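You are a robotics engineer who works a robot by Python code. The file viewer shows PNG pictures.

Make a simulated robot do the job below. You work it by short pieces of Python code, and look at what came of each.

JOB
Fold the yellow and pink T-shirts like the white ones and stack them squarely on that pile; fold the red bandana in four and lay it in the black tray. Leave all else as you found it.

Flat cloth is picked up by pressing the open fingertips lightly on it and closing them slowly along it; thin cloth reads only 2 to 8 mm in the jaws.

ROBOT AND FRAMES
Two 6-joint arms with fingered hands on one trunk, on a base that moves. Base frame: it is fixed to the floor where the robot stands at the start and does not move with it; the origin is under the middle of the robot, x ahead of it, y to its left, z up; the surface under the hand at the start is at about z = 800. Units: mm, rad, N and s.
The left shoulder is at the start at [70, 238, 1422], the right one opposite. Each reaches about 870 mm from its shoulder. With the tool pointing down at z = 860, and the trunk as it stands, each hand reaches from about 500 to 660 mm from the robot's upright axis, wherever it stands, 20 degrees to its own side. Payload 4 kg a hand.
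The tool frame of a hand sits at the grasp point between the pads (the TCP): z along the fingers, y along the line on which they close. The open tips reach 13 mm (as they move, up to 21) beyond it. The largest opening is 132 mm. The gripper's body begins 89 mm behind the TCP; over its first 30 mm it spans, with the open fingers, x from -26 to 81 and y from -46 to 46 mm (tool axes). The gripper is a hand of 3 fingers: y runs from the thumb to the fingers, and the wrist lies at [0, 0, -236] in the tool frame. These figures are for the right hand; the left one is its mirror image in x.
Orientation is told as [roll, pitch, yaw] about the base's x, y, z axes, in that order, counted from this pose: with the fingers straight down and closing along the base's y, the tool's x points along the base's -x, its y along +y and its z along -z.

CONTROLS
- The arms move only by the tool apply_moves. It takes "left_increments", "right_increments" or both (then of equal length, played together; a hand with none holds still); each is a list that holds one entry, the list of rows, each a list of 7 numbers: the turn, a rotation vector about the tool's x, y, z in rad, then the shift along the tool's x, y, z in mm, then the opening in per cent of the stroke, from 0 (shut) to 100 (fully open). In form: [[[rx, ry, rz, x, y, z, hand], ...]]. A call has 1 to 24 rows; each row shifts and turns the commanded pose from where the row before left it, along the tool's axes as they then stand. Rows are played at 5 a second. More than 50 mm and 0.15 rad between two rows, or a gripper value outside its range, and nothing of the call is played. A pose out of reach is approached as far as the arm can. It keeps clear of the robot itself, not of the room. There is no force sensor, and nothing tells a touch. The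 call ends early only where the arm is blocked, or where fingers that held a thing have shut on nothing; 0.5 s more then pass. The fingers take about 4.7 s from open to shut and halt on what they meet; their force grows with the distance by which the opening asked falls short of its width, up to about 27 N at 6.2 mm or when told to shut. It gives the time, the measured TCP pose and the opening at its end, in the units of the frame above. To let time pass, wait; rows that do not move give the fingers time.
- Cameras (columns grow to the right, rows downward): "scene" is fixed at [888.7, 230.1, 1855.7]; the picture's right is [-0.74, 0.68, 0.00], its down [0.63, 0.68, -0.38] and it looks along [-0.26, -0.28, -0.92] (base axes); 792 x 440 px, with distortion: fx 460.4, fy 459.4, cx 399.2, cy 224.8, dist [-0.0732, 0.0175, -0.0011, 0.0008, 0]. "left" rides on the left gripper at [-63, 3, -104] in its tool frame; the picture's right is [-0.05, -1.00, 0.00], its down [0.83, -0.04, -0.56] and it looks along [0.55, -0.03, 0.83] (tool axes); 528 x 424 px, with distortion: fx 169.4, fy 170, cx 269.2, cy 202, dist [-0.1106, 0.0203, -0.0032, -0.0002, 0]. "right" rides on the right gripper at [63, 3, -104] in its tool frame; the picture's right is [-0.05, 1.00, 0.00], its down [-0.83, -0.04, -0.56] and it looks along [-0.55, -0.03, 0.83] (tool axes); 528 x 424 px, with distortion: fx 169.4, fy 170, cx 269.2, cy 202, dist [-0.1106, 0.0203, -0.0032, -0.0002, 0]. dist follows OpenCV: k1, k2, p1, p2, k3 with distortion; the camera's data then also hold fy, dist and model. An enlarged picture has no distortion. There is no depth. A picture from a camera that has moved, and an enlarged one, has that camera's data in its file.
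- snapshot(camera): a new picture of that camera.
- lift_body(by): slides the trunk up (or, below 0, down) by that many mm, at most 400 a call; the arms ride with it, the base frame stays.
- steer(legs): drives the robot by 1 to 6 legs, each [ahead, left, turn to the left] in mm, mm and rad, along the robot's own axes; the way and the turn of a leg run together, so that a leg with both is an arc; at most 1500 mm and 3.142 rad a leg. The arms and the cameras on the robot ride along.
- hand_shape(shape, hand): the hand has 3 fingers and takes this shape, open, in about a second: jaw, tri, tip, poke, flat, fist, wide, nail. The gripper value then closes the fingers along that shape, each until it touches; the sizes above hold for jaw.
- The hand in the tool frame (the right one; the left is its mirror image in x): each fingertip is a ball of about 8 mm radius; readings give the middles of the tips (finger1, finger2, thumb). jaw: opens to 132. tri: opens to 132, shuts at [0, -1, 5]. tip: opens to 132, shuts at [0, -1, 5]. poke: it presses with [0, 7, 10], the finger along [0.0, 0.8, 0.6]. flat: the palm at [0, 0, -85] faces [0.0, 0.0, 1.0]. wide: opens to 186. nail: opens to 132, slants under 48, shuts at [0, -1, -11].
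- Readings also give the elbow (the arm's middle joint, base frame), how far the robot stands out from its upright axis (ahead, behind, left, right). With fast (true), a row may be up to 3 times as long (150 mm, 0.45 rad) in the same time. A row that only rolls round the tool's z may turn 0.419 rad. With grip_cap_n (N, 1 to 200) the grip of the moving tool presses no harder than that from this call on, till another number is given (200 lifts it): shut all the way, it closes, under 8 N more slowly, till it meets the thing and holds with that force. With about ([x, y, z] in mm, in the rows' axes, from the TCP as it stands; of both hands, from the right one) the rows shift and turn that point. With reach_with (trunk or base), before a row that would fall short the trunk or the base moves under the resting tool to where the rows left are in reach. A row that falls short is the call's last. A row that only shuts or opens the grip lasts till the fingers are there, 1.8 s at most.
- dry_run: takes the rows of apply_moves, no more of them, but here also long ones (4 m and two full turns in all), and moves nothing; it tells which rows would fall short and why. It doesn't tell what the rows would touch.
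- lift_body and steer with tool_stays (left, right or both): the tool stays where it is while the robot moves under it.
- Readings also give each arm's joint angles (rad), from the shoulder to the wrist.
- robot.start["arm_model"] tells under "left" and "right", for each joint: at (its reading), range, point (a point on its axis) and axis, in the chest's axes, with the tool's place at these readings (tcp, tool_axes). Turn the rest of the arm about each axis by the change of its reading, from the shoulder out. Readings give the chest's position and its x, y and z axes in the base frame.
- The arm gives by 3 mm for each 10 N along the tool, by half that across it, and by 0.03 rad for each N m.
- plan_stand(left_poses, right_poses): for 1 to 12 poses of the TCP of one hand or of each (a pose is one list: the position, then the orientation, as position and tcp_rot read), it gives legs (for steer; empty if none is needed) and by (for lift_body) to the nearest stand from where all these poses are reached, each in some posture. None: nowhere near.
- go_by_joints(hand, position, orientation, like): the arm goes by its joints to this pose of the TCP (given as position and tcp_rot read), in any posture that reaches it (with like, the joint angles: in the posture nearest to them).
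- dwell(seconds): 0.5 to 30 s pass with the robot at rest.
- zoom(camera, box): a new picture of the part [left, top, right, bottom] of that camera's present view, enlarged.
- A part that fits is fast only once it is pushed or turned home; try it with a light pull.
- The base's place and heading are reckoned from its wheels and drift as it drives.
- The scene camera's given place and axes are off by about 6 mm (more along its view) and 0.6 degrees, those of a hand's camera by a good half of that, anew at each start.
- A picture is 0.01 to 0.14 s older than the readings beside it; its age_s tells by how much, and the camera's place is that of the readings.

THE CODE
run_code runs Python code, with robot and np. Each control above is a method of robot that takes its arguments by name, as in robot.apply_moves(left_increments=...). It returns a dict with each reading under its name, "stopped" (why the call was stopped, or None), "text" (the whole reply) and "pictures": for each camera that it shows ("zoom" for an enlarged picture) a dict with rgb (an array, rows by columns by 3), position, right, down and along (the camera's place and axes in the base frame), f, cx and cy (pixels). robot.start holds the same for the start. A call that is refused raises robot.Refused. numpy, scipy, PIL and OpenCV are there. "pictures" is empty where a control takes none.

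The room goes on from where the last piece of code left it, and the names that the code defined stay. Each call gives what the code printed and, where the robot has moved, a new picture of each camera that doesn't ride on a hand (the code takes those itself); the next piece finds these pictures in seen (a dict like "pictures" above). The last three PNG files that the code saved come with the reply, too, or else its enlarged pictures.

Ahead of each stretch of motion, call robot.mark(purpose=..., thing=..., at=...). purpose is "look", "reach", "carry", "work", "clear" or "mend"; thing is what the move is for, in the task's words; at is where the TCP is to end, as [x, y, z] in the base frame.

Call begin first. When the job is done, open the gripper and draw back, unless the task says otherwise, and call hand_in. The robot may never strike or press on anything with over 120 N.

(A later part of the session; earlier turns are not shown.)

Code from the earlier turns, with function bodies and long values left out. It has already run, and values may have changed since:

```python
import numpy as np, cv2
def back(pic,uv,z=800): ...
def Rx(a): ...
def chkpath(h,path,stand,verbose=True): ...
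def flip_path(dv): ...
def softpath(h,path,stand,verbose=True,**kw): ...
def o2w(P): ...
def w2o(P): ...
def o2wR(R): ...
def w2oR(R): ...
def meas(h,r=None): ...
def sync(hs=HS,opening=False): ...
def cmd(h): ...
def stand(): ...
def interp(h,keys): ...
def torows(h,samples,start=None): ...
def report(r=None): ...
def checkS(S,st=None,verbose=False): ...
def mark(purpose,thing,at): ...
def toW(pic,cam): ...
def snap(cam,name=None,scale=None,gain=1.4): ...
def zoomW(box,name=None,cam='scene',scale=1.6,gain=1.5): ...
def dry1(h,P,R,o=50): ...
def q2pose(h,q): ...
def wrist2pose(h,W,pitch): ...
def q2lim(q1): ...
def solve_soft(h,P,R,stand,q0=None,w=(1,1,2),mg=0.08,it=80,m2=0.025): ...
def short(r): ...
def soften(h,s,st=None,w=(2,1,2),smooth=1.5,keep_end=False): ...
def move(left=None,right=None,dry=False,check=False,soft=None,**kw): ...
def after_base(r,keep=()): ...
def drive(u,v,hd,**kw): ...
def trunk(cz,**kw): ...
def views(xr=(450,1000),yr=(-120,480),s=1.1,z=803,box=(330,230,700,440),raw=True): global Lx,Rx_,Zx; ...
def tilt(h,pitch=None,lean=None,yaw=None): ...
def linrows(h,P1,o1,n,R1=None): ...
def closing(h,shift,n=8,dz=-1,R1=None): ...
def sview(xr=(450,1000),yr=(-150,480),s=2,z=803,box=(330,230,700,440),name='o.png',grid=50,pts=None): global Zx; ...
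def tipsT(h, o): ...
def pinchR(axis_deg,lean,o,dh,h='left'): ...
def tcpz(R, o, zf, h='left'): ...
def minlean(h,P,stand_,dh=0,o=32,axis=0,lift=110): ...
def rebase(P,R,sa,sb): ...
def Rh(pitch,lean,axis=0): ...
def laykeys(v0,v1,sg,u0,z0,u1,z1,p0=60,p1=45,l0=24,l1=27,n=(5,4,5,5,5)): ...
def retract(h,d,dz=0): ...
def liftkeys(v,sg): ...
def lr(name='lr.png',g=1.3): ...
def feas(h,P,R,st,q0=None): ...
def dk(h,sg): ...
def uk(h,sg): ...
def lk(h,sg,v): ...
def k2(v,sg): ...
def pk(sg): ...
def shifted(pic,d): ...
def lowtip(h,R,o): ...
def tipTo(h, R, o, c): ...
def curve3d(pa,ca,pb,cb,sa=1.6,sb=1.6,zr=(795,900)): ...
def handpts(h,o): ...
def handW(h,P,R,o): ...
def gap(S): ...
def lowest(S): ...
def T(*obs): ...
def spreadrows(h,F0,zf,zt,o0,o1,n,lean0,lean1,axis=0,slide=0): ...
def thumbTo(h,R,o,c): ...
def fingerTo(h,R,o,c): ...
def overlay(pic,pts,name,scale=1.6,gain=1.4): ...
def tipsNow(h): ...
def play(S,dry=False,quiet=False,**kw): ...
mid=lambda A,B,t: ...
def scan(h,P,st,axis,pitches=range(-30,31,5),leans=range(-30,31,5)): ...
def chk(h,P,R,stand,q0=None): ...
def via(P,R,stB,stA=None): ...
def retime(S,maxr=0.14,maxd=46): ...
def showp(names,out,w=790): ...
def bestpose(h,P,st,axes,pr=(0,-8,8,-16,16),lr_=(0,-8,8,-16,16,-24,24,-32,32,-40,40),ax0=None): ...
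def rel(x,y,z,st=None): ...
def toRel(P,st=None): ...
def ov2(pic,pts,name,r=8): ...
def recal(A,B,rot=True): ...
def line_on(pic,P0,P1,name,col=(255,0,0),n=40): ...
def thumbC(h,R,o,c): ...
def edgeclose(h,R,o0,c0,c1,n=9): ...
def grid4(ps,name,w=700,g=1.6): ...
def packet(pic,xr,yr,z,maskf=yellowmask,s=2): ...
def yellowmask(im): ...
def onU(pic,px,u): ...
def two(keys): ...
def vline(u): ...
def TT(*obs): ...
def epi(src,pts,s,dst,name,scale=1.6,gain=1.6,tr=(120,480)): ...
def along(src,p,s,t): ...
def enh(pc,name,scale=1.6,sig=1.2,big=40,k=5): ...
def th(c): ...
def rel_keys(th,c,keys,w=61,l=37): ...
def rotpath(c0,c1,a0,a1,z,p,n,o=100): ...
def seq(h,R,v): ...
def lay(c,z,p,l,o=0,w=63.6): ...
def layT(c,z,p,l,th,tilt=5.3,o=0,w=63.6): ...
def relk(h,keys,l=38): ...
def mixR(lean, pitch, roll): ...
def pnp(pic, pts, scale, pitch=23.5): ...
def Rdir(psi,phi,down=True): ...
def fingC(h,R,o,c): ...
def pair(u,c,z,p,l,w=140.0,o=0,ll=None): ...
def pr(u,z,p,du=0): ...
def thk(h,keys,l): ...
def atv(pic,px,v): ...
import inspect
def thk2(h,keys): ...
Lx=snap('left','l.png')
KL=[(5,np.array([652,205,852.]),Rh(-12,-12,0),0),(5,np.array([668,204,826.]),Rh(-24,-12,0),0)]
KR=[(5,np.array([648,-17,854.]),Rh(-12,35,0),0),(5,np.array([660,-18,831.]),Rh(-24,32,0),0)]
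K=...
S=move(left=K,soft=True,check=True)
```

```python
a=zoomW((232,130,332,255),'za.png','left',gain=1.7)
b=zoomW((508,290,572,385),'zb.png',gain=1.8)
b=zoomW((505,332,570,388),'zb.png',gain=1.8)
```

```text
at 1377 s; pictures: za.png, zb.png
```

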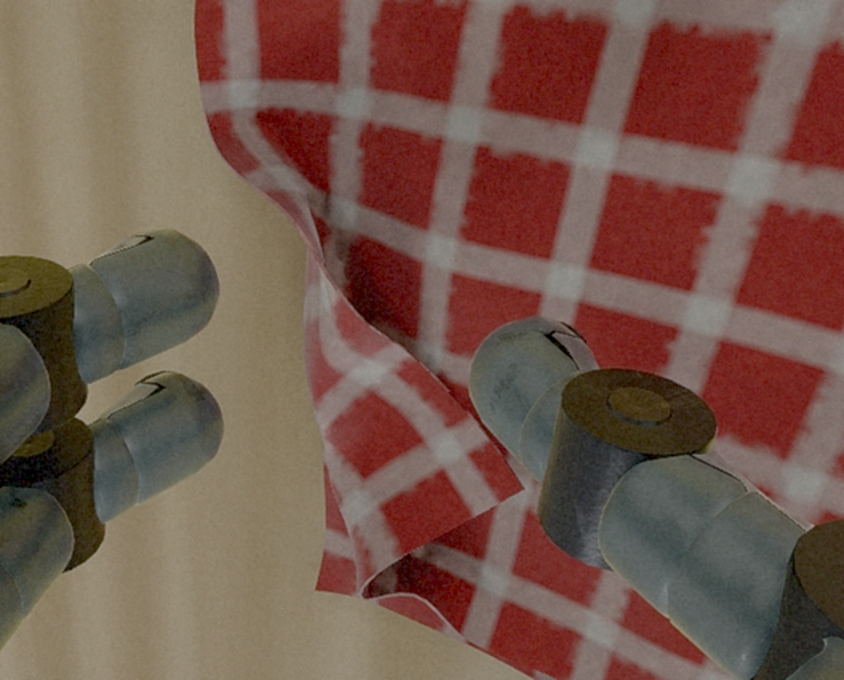

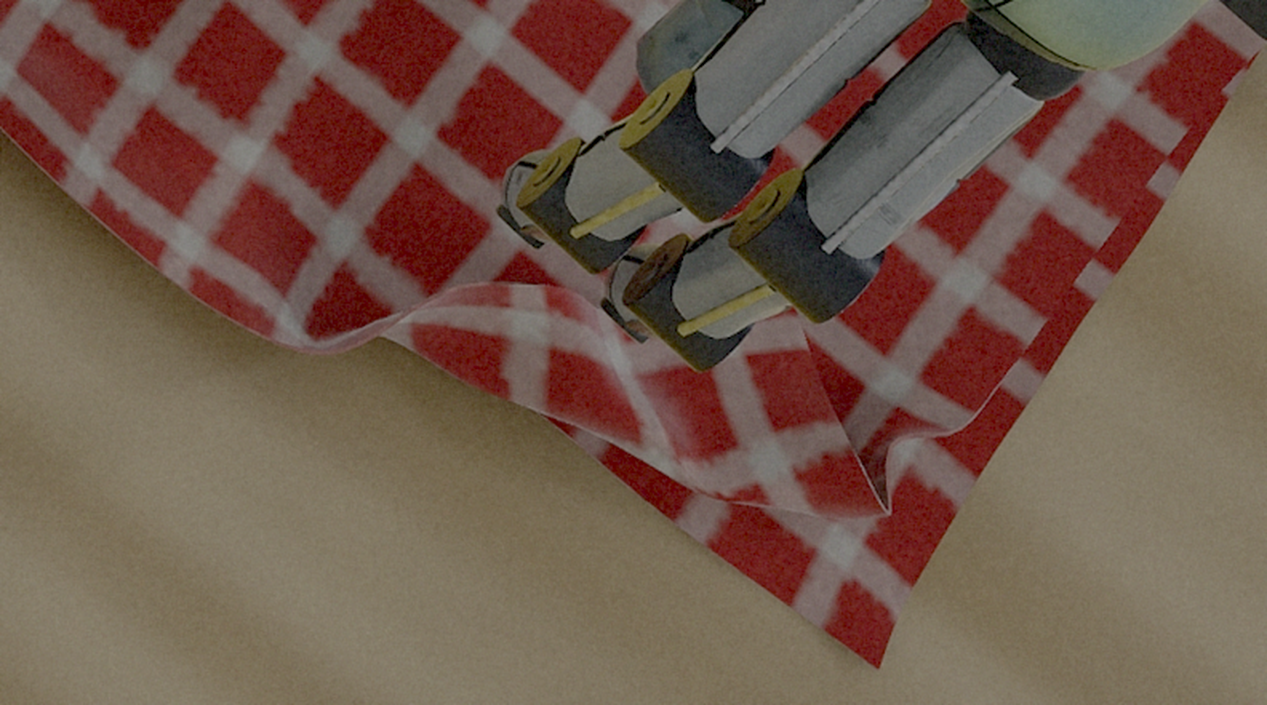

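```python
for n,pa,pb in [('lower corner',(316,590),(878,668)),('s2',(395,352),(590,300)),('s2 cross',(372,372),(612,350)),('s3',(325,272),(525,285)),('s4',(285,205),(405,315)),('s5',(203,97),(290,348)),('side stripe',(480,512),(810,345)),('fold side',(363,596),(888,515)),('main',(440,250),(405,283)),('main',(460,125),(335,237))]:
    print(n,end=' '); TT((a,pa,1.6),(b,pb,1.6))
for z in (808,816,824): print(z,[np.round(back(a,np.array(p)/1.6,z)[0][:2]).tolist() for p in [(325,272),(395,352),(478,432),(523,490)]])
```

```text
lower corner [660. 312. 805.] [[-4.0, -14.6], [21.3, -0.9]]
s2 [638. 240. 812.] [[-2.8, -23.4], [25.6, 5.7]]
s2 cross [643. 247. 811.] [[-2.6, -19.8], [22.7, 4.6]]
s3 [647. 226. 822.] [[-0.9, -17.7], [17.6, 6.1]]
s4 [662. 215. 814.] [[-0.4, -26.2], [26.0, 11.6]]
s5 [681. 199. 815.] [[0.5, -19.9], [18.3, 11.0]]
side stripe [619. 274. 806.] [[-4.1, -14.3], [17.3, -0.3]]
fold side [639. 298. 817.] [[-4.2, -14.2], [18.4, -1.3]]
main [647. 222. 781.] [[-1.6, -40.3], [45.0, 16.3]]
main [648. 203. 770.] [[2.3, -23.8], [23.7, 13.7]]
808 [[656.0, 236.0], [639.0, 249.0], [619.0, 260.0], [609.0, 269.0]]
816 [[651.0, 233.0], [634.0, 245.0], [616.0, 256.0], [606.0, 264.0]]
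824 [[645.0, 230.0], [630.0, 241.0], [612.0, 251.0], [603.0, 259.0]]
at 1377 s; pictures: none, as the robot has not moved
```

```python
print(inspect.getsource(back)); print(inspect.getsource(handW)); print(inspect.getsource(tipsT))
P,R=cmd('left')
def ray(pic,px):
    A=back(pic,np.array(px),800)[0]; o=np.array(pic['position']); return o,(A-o)/np.linalg.norm(A-o)
def inTool(pic,px,x,P,R):
    o,d=ray(pic,px); o=R.T@(o-P); d=R.T@d; t=(x-o[0])/d[0]; return np.round(o+t*d,1)
print(inTool(a,np.array((527,375))/1.6,0,P,R),inTool(a,np.array((640,405))/1.6,-10,P,R))
print([inTool(Lx,np.array(p)/2,x,P,R).tolist() for p,x in [((605,400),0),((646,411),-10),((737,478),-11)]])
```

```text
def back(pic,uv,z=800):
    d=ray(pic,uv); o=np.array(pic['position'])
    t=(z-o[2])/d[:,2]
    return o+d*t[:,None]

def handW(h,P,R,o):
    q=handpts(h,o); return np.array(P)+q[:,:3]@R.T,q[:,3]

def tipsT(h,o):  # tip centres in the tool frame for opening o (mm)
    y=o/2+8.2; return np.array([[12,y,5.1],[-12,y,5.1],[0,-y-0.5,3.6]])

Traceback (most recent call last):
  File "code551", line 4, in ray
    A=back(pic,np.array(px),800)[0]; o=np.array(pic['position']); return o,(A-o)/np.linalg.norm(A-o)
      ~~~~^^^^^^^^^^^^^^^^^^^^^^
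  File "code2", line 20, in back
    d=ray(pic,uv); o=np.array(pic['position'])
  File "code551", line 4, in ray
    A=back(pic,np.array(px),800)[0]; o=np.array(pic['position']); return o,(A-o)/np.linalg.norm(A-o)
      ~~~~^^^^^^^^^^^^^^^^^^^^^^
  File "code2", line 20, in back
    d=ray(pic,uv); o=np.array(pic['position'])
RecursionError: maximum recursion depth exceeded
at 1377 s; pictures: none, as the robot has not moved
```

```python
# any later redefinitions?
def ray(pic,uv):
    K=np.array([[pic['f'],0,pic['cx']],[0,pic.get('fy',pic['f']),pic['cy']],[0,0,1]])
    D=np.array(pic['dist']) if 'dist' in pic and pic['dist'] is not None else np.zeros(5)
    n=cv2.undistortPointsIter(np.array(uv,float).reshape(-1,1,2),K,D,None,None,(cv2.TERM_CRITERIA_COUNT|cv2.TERM_CRITERIA_EPS,100,1e-9)).reshape(-1,2)
    d=n[:,:1]*np.array(pic['right'])+n[:,1:]*np.array(pic['down'])+np.array(pic['along'])
    return d/np.linalg.norm(d,axis=1,keepdims=True)
def inTool(pic,px,x,P,R):
    o=R.T@(np.array(pic['position'])-P); d=R.T@ray(pic,px)[0]; t=(x-o[0])/d[0]; return np.round(o+t*d,1)
P,R=cmd('left')
print([inTool(Lx,np.array(p)/2,x,P,R).tolist() for p,x in [((605,400),0),((646,411),-10),((737,478),-11)]])
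for o in (6,35,80,132): print(o,np.round(handpts('left',o))[:12].tolist())
```

```text
[[0.0, -23.3, -3.4], [-10.0, -30.3, -24.0], [-11.0, -44.6, -51.3]]
6 [[12.0, 11.0, 5.0, 8.0], [12.0, 22.0, -12.0, 9.0], [12.0, 32.0, -28.0, 11.0], [12.0, 40.0, -48.0, 12.0], [12.0, 37.0, -70.0, 12.0], [12.0, 34.0, -90.0, 12.0], [-12.0, 11.0, 5.0, 8.0], [-12.0, 22.0, -12.0, 9.0], [-12.0, 32.0, -28.0, 11.0], [-12.0, 40.0, -48.0, 12.0], [-12.0, 37.0, -70.0, 12.0], [-12.0, 34.0, -90.0, 12.0]]
35 [[12.0, 26.0, 5.0, 8.0], [12.0, 34.0, -12.0, 9.0], [12.0, 42.0, -28.0, 11.0], [12.0, 50.0, -48.0, 12.0], [12.0, 42.0, -70.0, 12.0], [12.0, 34.0, -90.0, 12.0], [-12.0, 26.0, 5.0, 8.0], [-12.0, 34.0, -12.0, 9.0], [-12.0, 42.0, -28.0, 11.0], [-12.0, 50.0, -48.0, 12.0], [-12.0, 42.0, -70.0, 12.0], [-12.0, 34.0, -90.0, 12.0]]
80 [[12.0, 48.0, 5.0, 8.0], [12.0, 52.0, -12.0, 9.0], [12.0, 56.0, -28.0, 11.0], [12.0, 64.0, -48.0, 12.0], [12.0, 49.0, -70.0, 12.0], [12.0, 34.0, -90.0, 12.0], [-12.0, 48.0, 5.0, 8.0], [-12.0, 52.0, -12.0, 9.0], [-12.0, 56.0, -28.0, 11.0], [-12.0, 64.0, -48.0, 12.0], [-12.0, 49.0, -70.0, 12.0], [-12.0, 34.0, -90.0, 12.0]]
132 [[12.0, 74.0, 5.0, 8.0], [12.0, 71.0, -12.0, 9.0], [12.0, 68.0, -28.0, 11.0], [12.0, 76.0, -48.0, 12.0], [12.0, 55.0, -70.0, 12.0], [12.0, 34.0, -90.0, 12.0], [-12.0, 74.0, 5.0, 8.0], [-12.0, 71.0, -12.0, 9.0], [-12.0, 68.0, -28.0, 11.0], [-12.0, 76.0, -48.0, 12.0], [-12.0, 55.0, -70.0, 12.0], [-12.0, 34.0, -90.0, 12.0]]
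at 1377 s; pictures: none, as the robot has not moved
```

```python
K=thk2('left',[(6,622,214,819,2,64,5),(3,640,224,815.8,1,64,4),(5,652,252,815.8,1,64,0)])
S=move(left=K,soft=True,check=True); print(lowest(S))
print([np.round(P+tipsT('left',o*1.32)@R.T)[[0,2]].astype(int).tolist() for P,R,o in S['left'][:8]])
mark('mend','red bandana: push dog-ear out',K[-1][1])
play(S)
Lx=snap('left','l.png')
b=zoomW((495,315,595,400),'zb.png',gain=1.8)
```

```text
left rows 14 max step 11.6 0.127 max dq 0.15 margin (np.float64(0.06), 4, [0.34, -0.1, 0.0, 1.41, 0.01, -1.67, 0.02])
{'left': [826, 821, 817, 814, 812, 810, 808, 807, 806, 807, 807, 807, 806, 806]}
[[[651, 238, 861], [599, 226, 835]], [[660, 235, 853], [602, 224, 831]], [[671, 232, 843], [606, 220, 827]], [[683, 229, 833], [612, 217, 823]], [[693, 227, 824], [617, 215, 821]], [[703, 226, 819], [622, 214, 819]], [[710, 228, 817], [629, 216, 817]], [[716, 231, 816], [635, 220, 816]]]
l [692.8 251.8 820.3] err [ 0.2 -0.2  0.2] rot [-0.  0. -0.] open 63.2 tips [[-11.9, 39.0, 6.3], [11.9, 39.3, 5.4], [0.1, -40.7, 4.1]]
r [659.6 -18.7 831. ] err [-0.4 -0.7  0. ] rot [ 0.  0. -0.] open 2.4 tips [[12.7, 5.4, 4.0], [-12.1, 4.4, 3.1], [0.0, -4.3, 1.1]]
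stand [ 117.3   37.9    0.1 1324.6] t 1379.9 stopped None
at 1380 s; pictures: scene, l.png, zb.png
```

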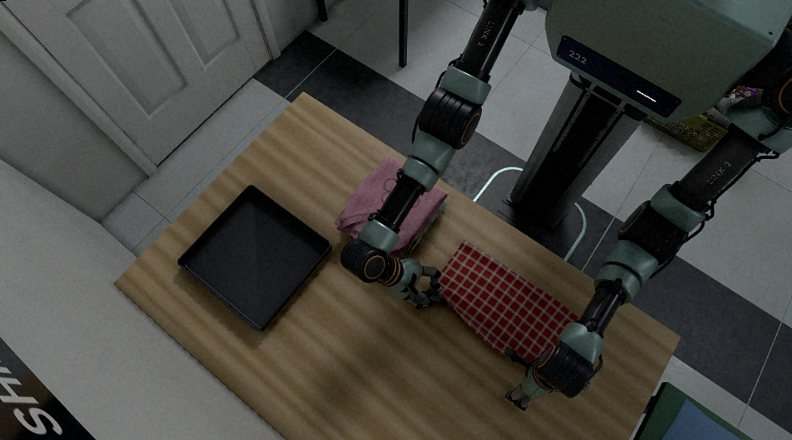

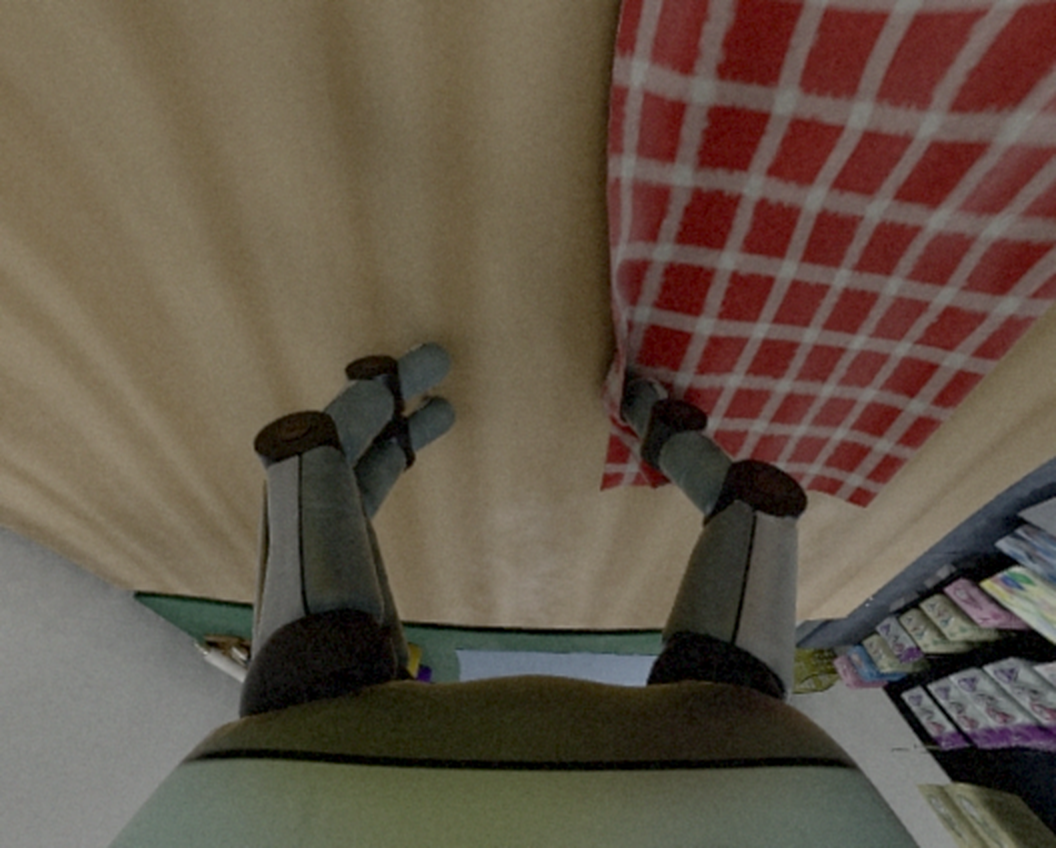

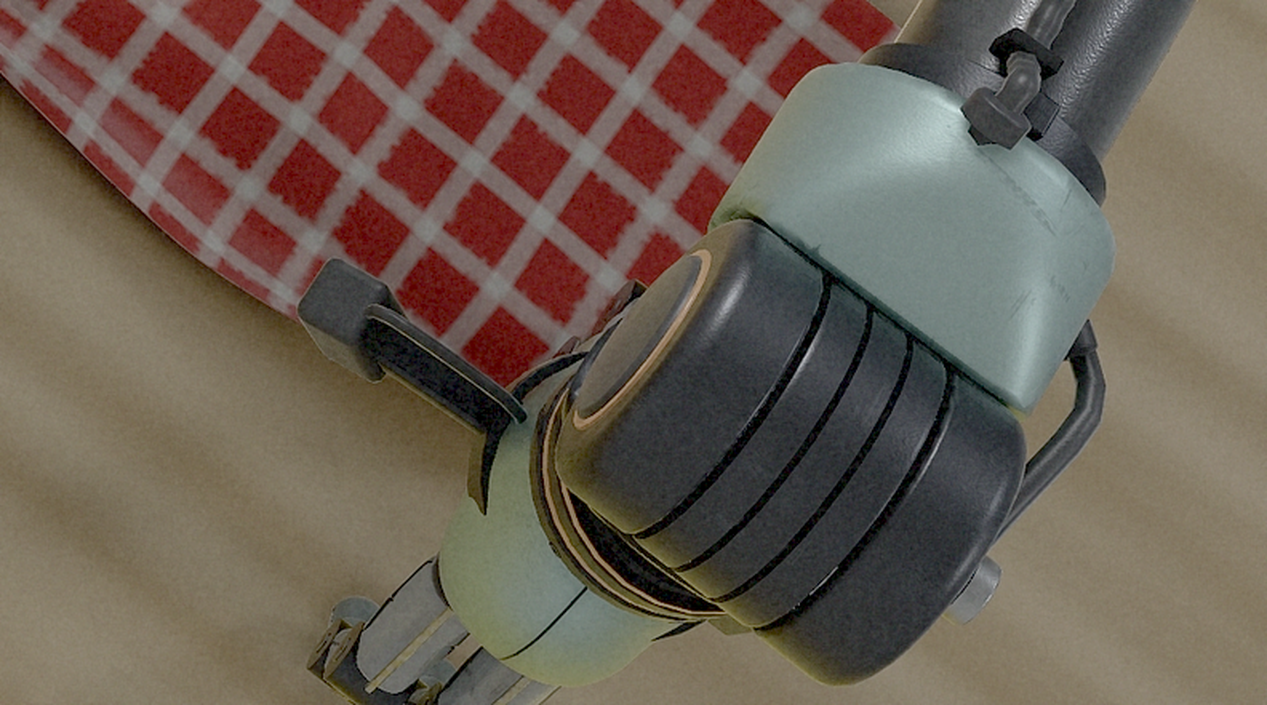

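```python
a=zoomW((285,160,365,255),'za.png','left',gain=1.8)
Rx_=snap('right','r.png')
Zx=zoomW((410,210,650,420),'z1.png')
```

```text
at 1380 s; pictures: za.png, r.png, z1.png
```

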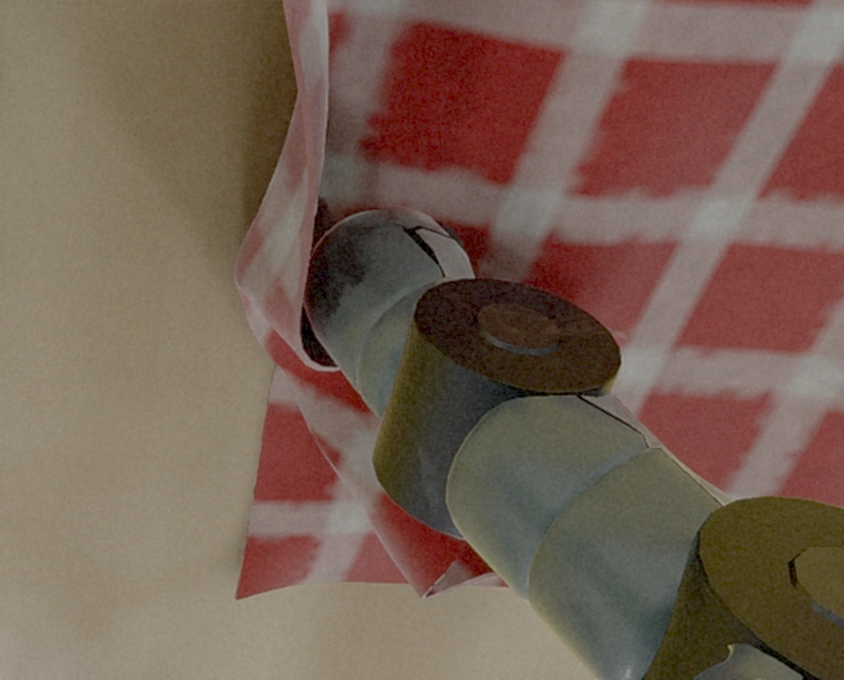

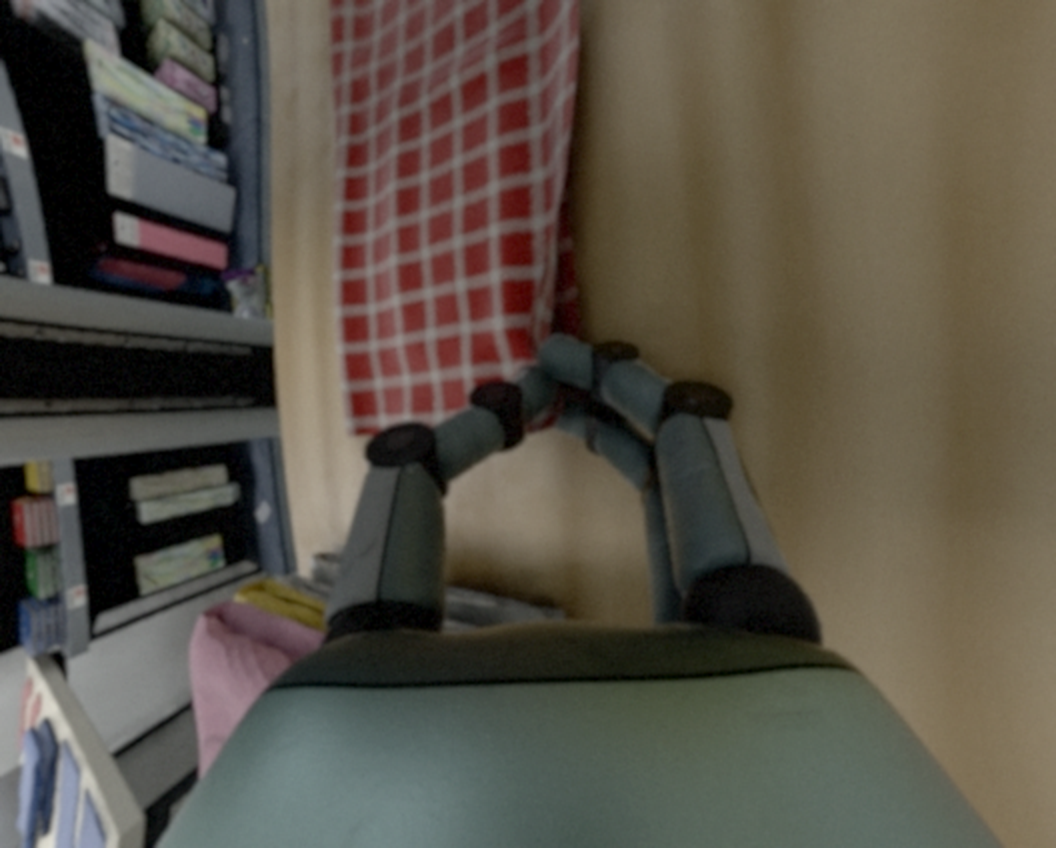

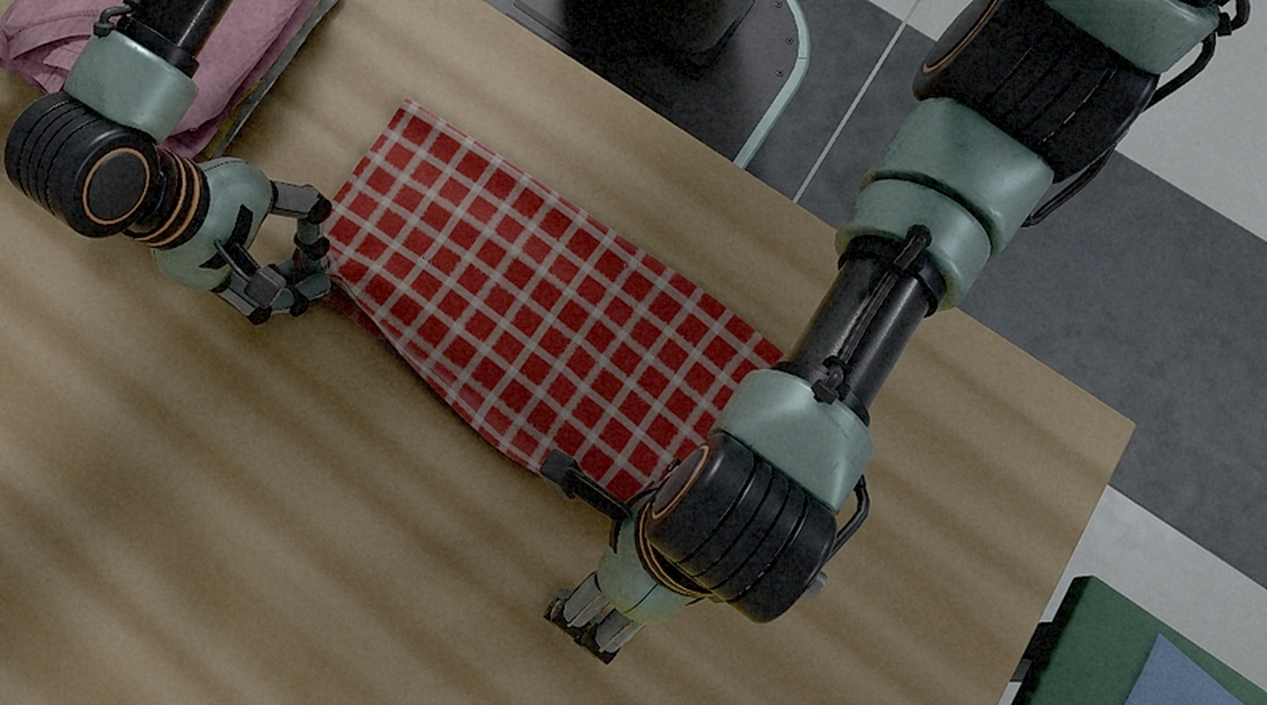

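```python
K=thk2('left',[(4,654,274,815.8,1,64,-2)])
S=move(left=K,check=True); print(lowest(S))
mark('mend','red bandana: push dog-ear out',K[-1][1])
play(S)
Lx=snap('left','l.png')
a=zoomW((285,160,365,255),'za.png','left',gain=1.8)
```

```text
left rows 4 max step 6.9 0.011 max dq 0.01 margin (np.float64(0.15), 0, [0.52, -0.05, 0.0, 1.12, -0.05, -1.63, 0.02])
{'left': [806, 806, 806, 806]}
l [694.7 274.3 820.7] err [0.1 0.4 0.6] rot [ 0. -0. -0.] open 63.2 tips [[-11.9, 39.0, 6.3], [11.9, 39.3, 5.4], [0.1, -40.7, 4.1]]
r [659.5 -18.6 831.1] err [-0.5 -0.6  0.1] rot [ 0.  0. -0.] open 2.2 tips [[12.7, 5.4, 4.0], [-12.1, 4.4, 3.1], [0.0, -4.3, 1.1]]
stand [ 117.3   37.9    0.1 1324.6] t 1381.5 stopped None
at 1381 s; pictures: scene, l.png, za.png
```

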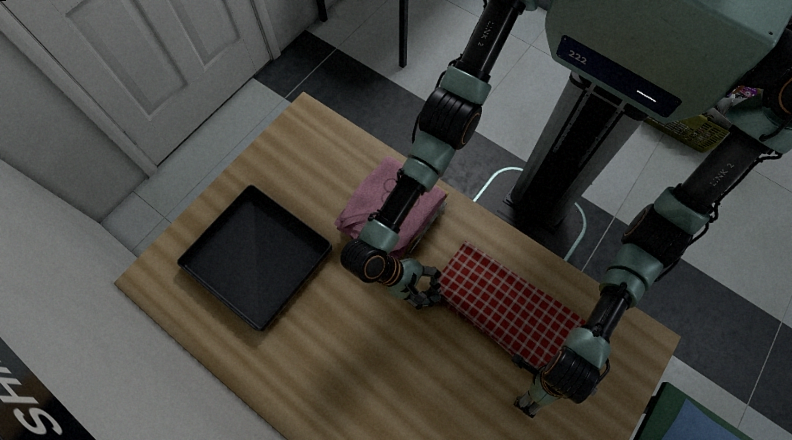

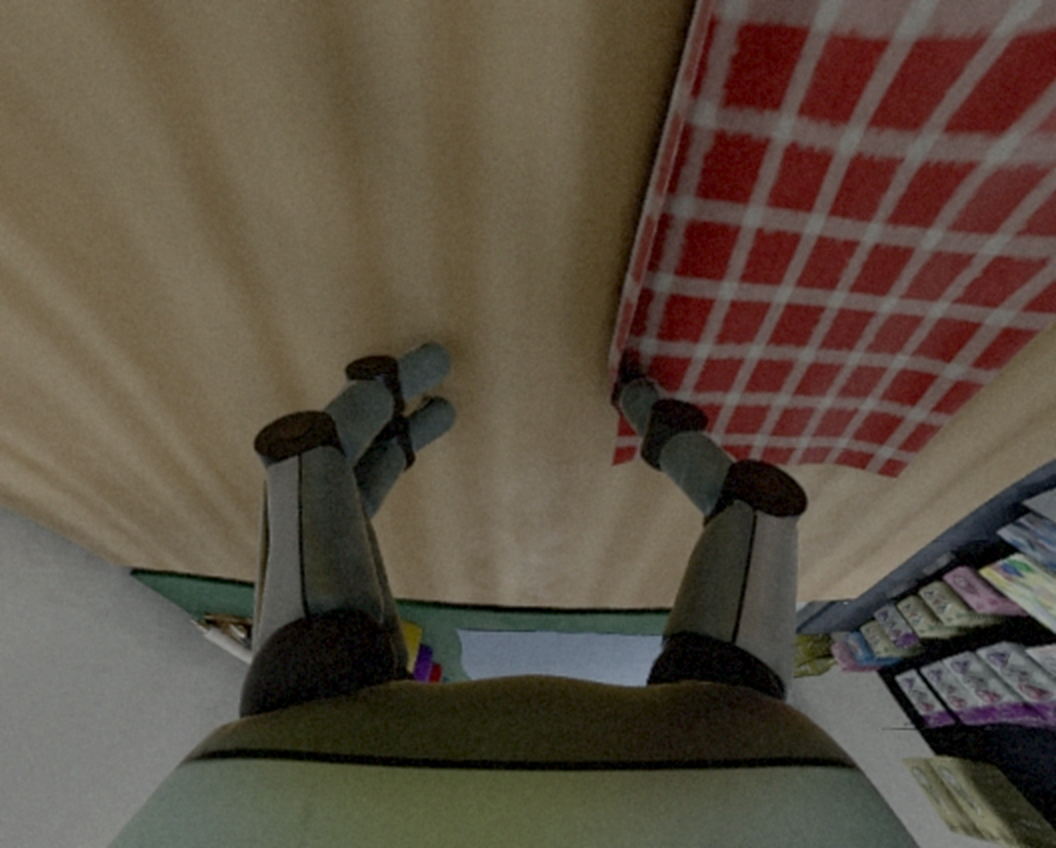

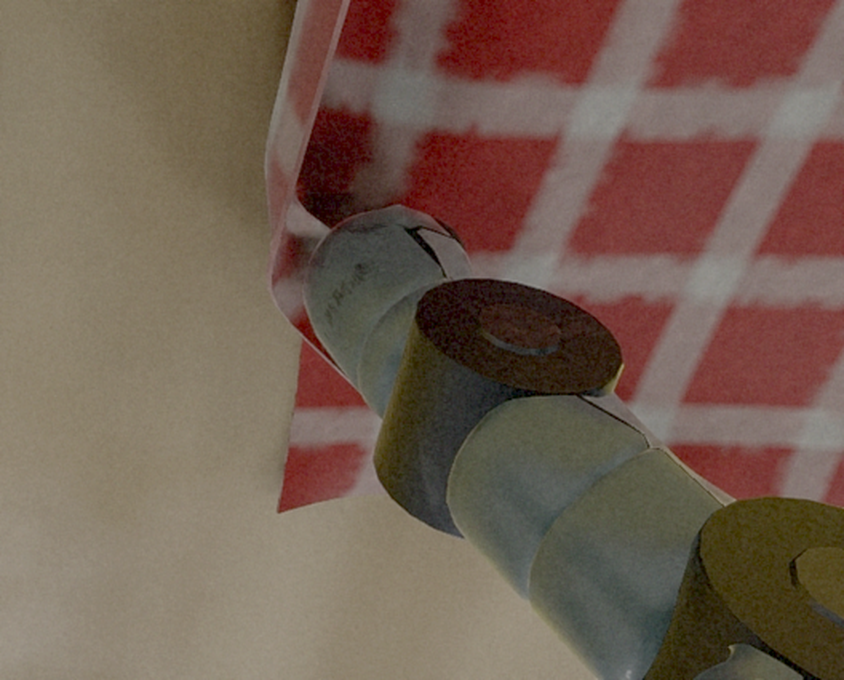

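```python
views(xr=(400,760),yr=(-80,340),s=1.6,z=805,box=(410,210,650,420),raw=False)
```

```text
at 1381 s; pictures: z1.png, o.png
```

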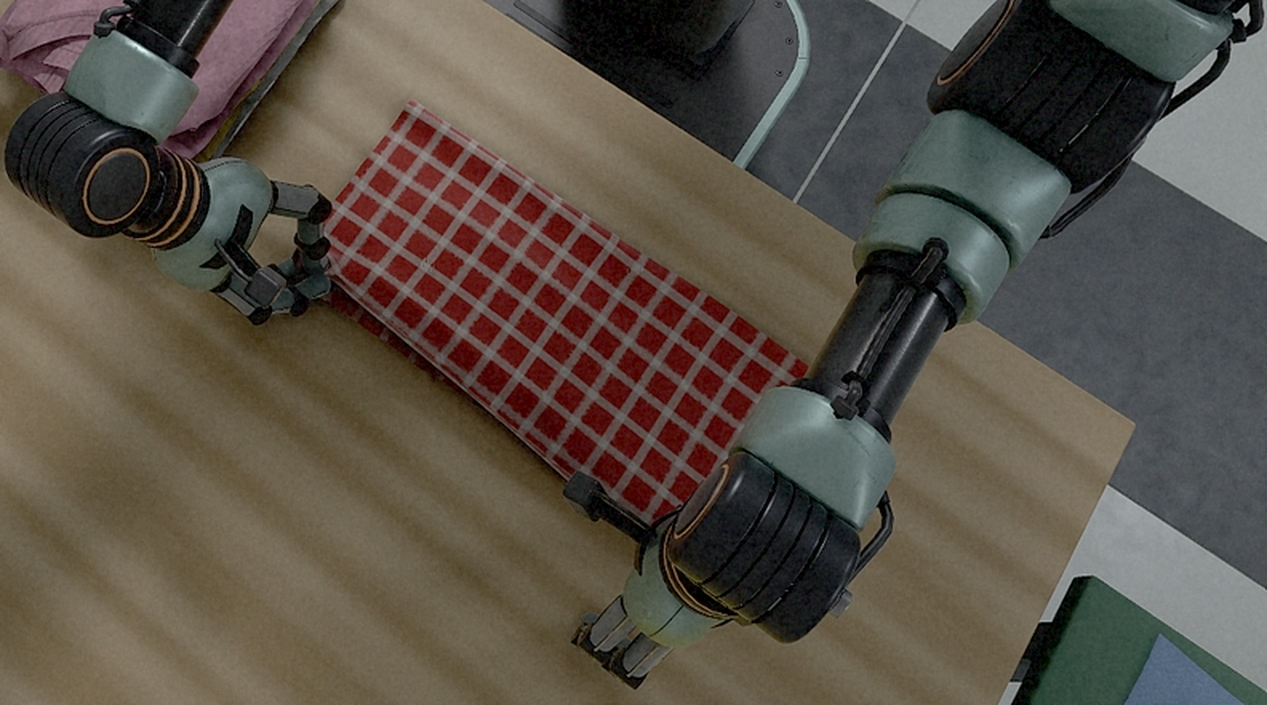

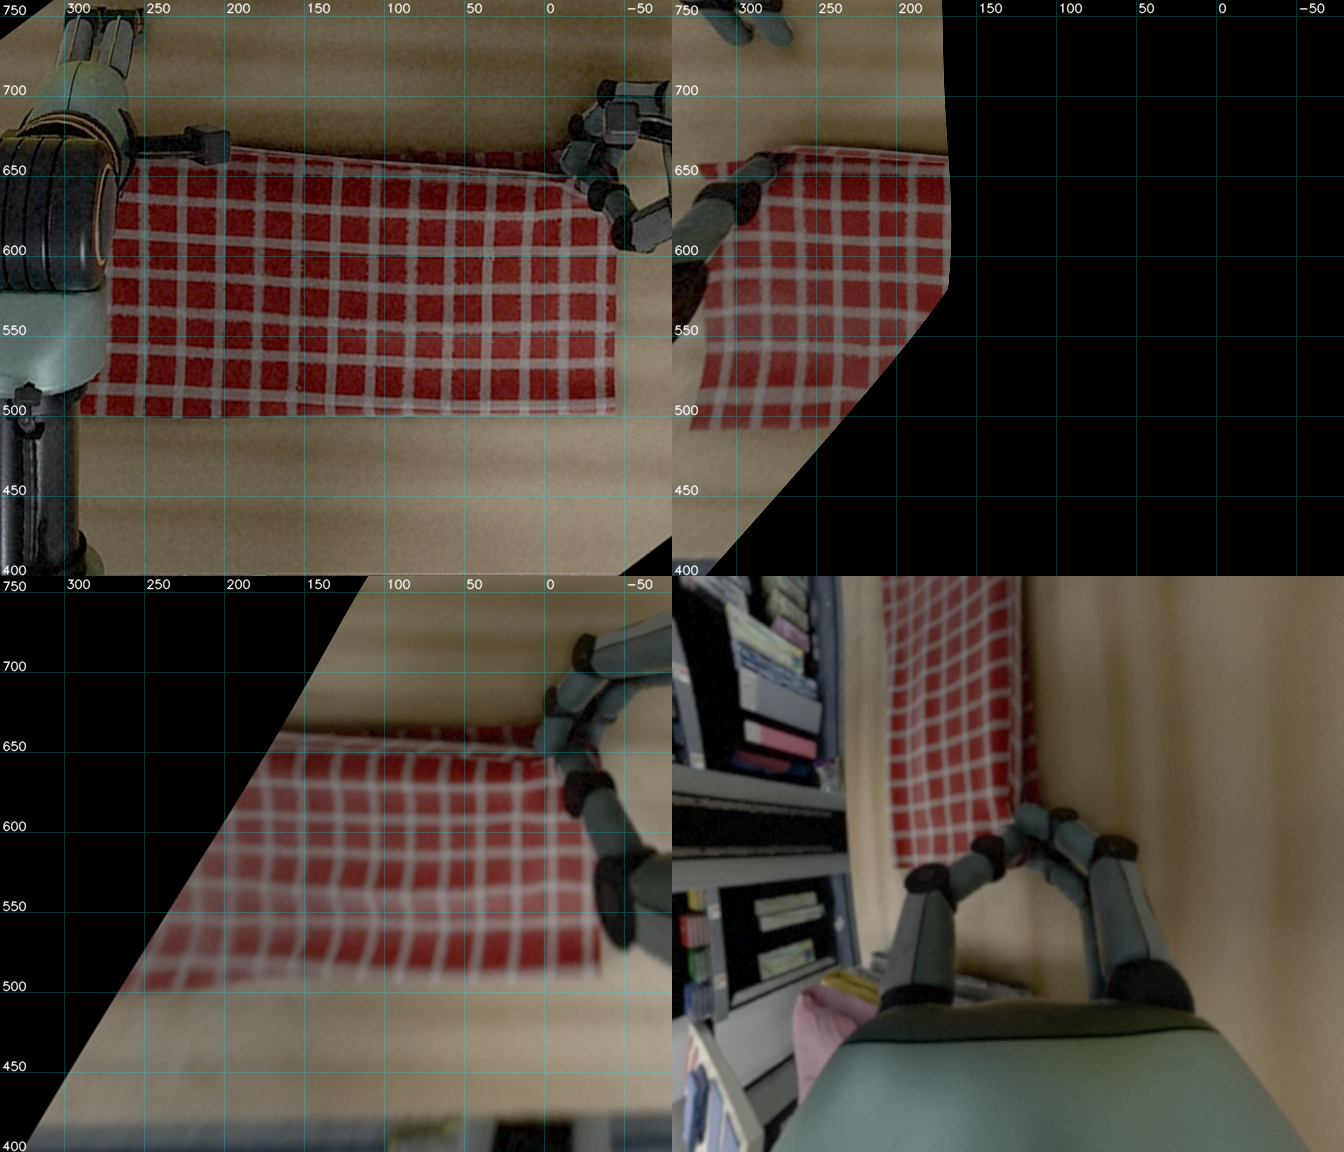

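```python
K=thk2('left',[(3,670,279,815.0,3,64,-1),(4,692,292,813.0,5,64,0)])
S=move(left=K,check=True); print(lowest(S))
mark('mend','red bandana: roll dog-ear out',K[-1][1])
play(S)
Lx=snap('left','l.png')
a=zoomW((285,160,385,265),'za.png','left',gain=1.8)
Zx=zoomW((410,210,650,420),'z1.png')
```

```text
left rows 7 max step 7.8 0.015 max dq 0.03 margin (np.float64(0.18), 0, [0.54, -0.02, 0.0, 1.1, -0.05, -1.61, 0.0])
{'left': [806, 806, 806, 805, 805, 804, 804]}
l [732.3 292.2 820.4] err [0.1 0.2 0.3] rot [0. 0. 0.] open 63.2 tips [[-11.9, 39.0, 6.3], [11.9, 39.3, 5.4], [0.1, -40.7, 4.1]]
r [659.6 -18.7 831. ] err [-0.4 -0.7  0. ] rot [ 0.  0. -0.] open 2.2 tips [[12.7, 5.4, 4.0], [-12.1, 4.4, 3.1], [0.0, -4.3, 1.1]]
stand [ 117.3   37.9    0.1 1324.6] t 1383.5 stopped None
at 1385 s; pictures: scene, l.png, za.png, z1.png
```

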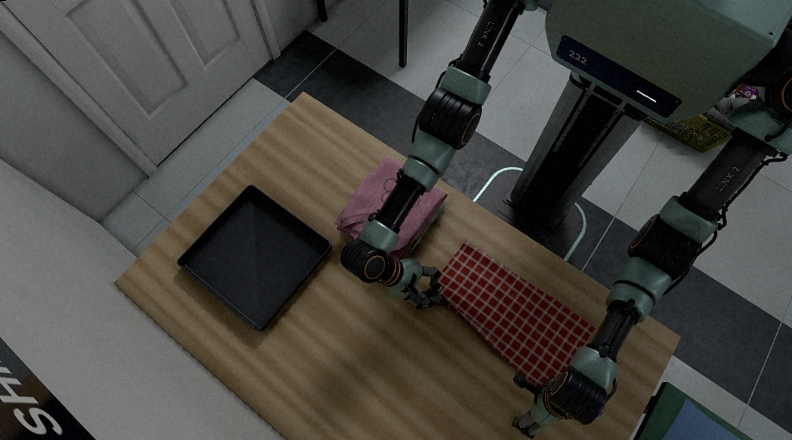

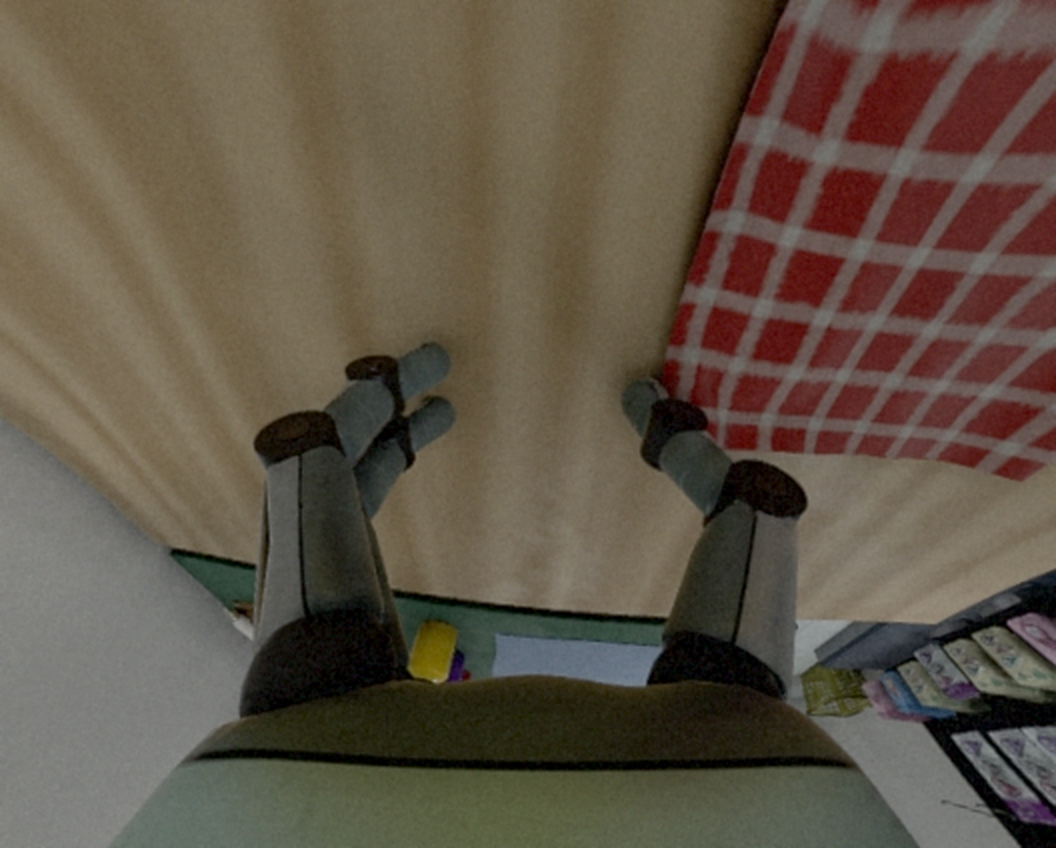

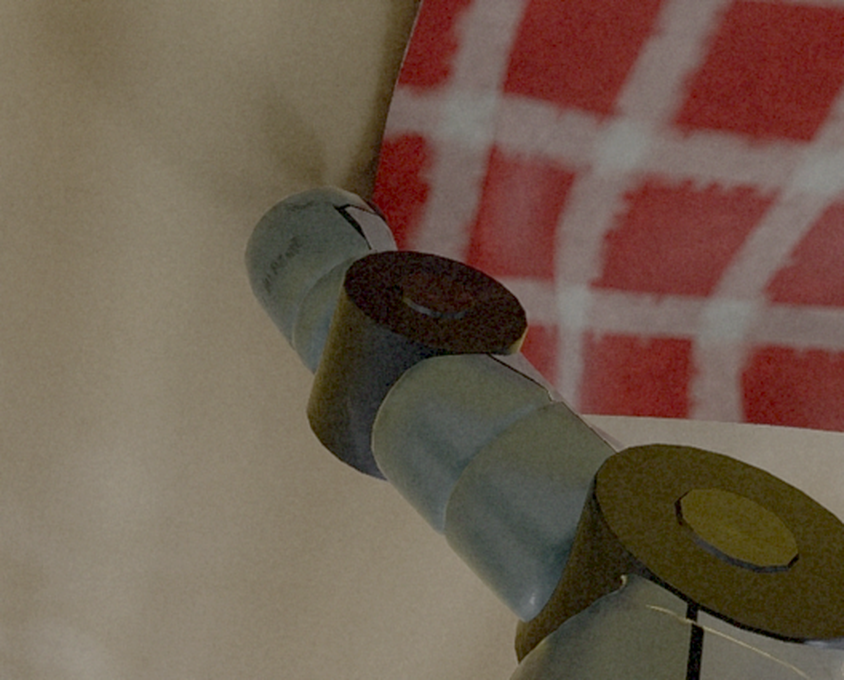

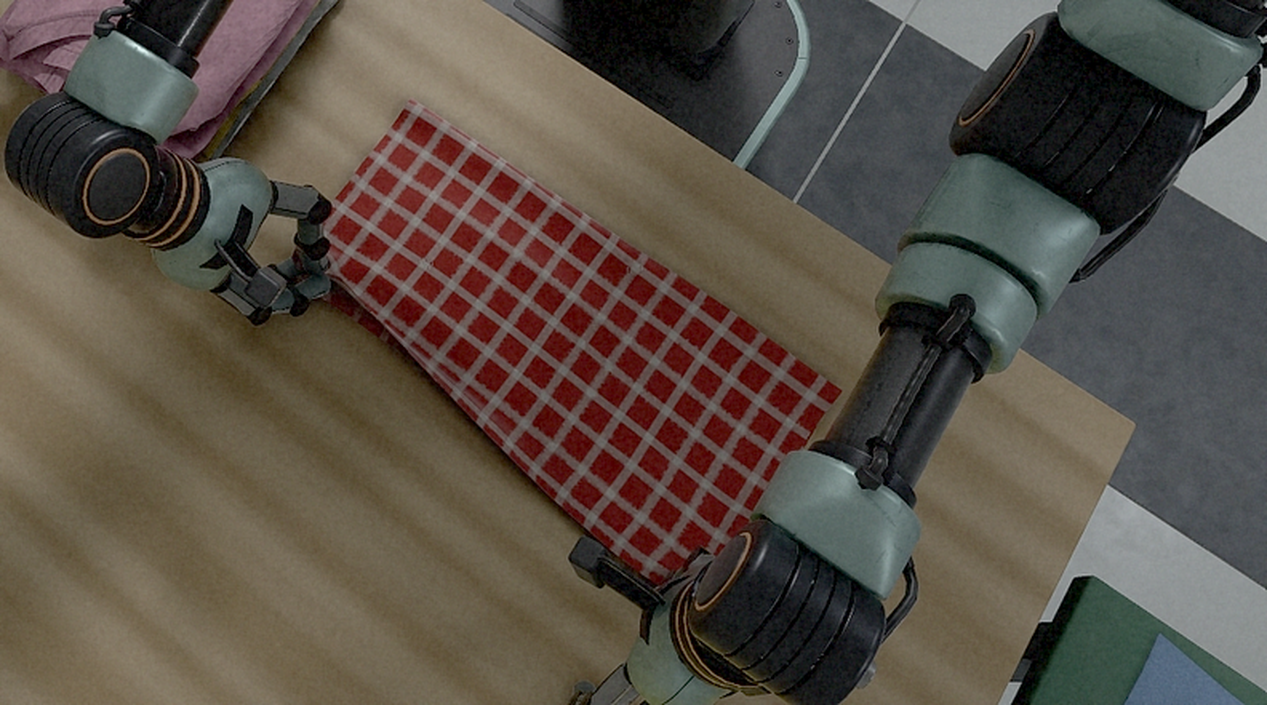

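```python
views(xr=(400,760),yr=(-80,340),s=1.6,z=805,box=(410,210,650,420),raw=False)
a=zoomW((300,60,400,230),'za.png','left',gain=1.7)
b=zoomW((470,320,560,395),'zb.png',gain=1.8)
```

```text
at 1386 s; pictures: o.png, za.png, zb.png
```

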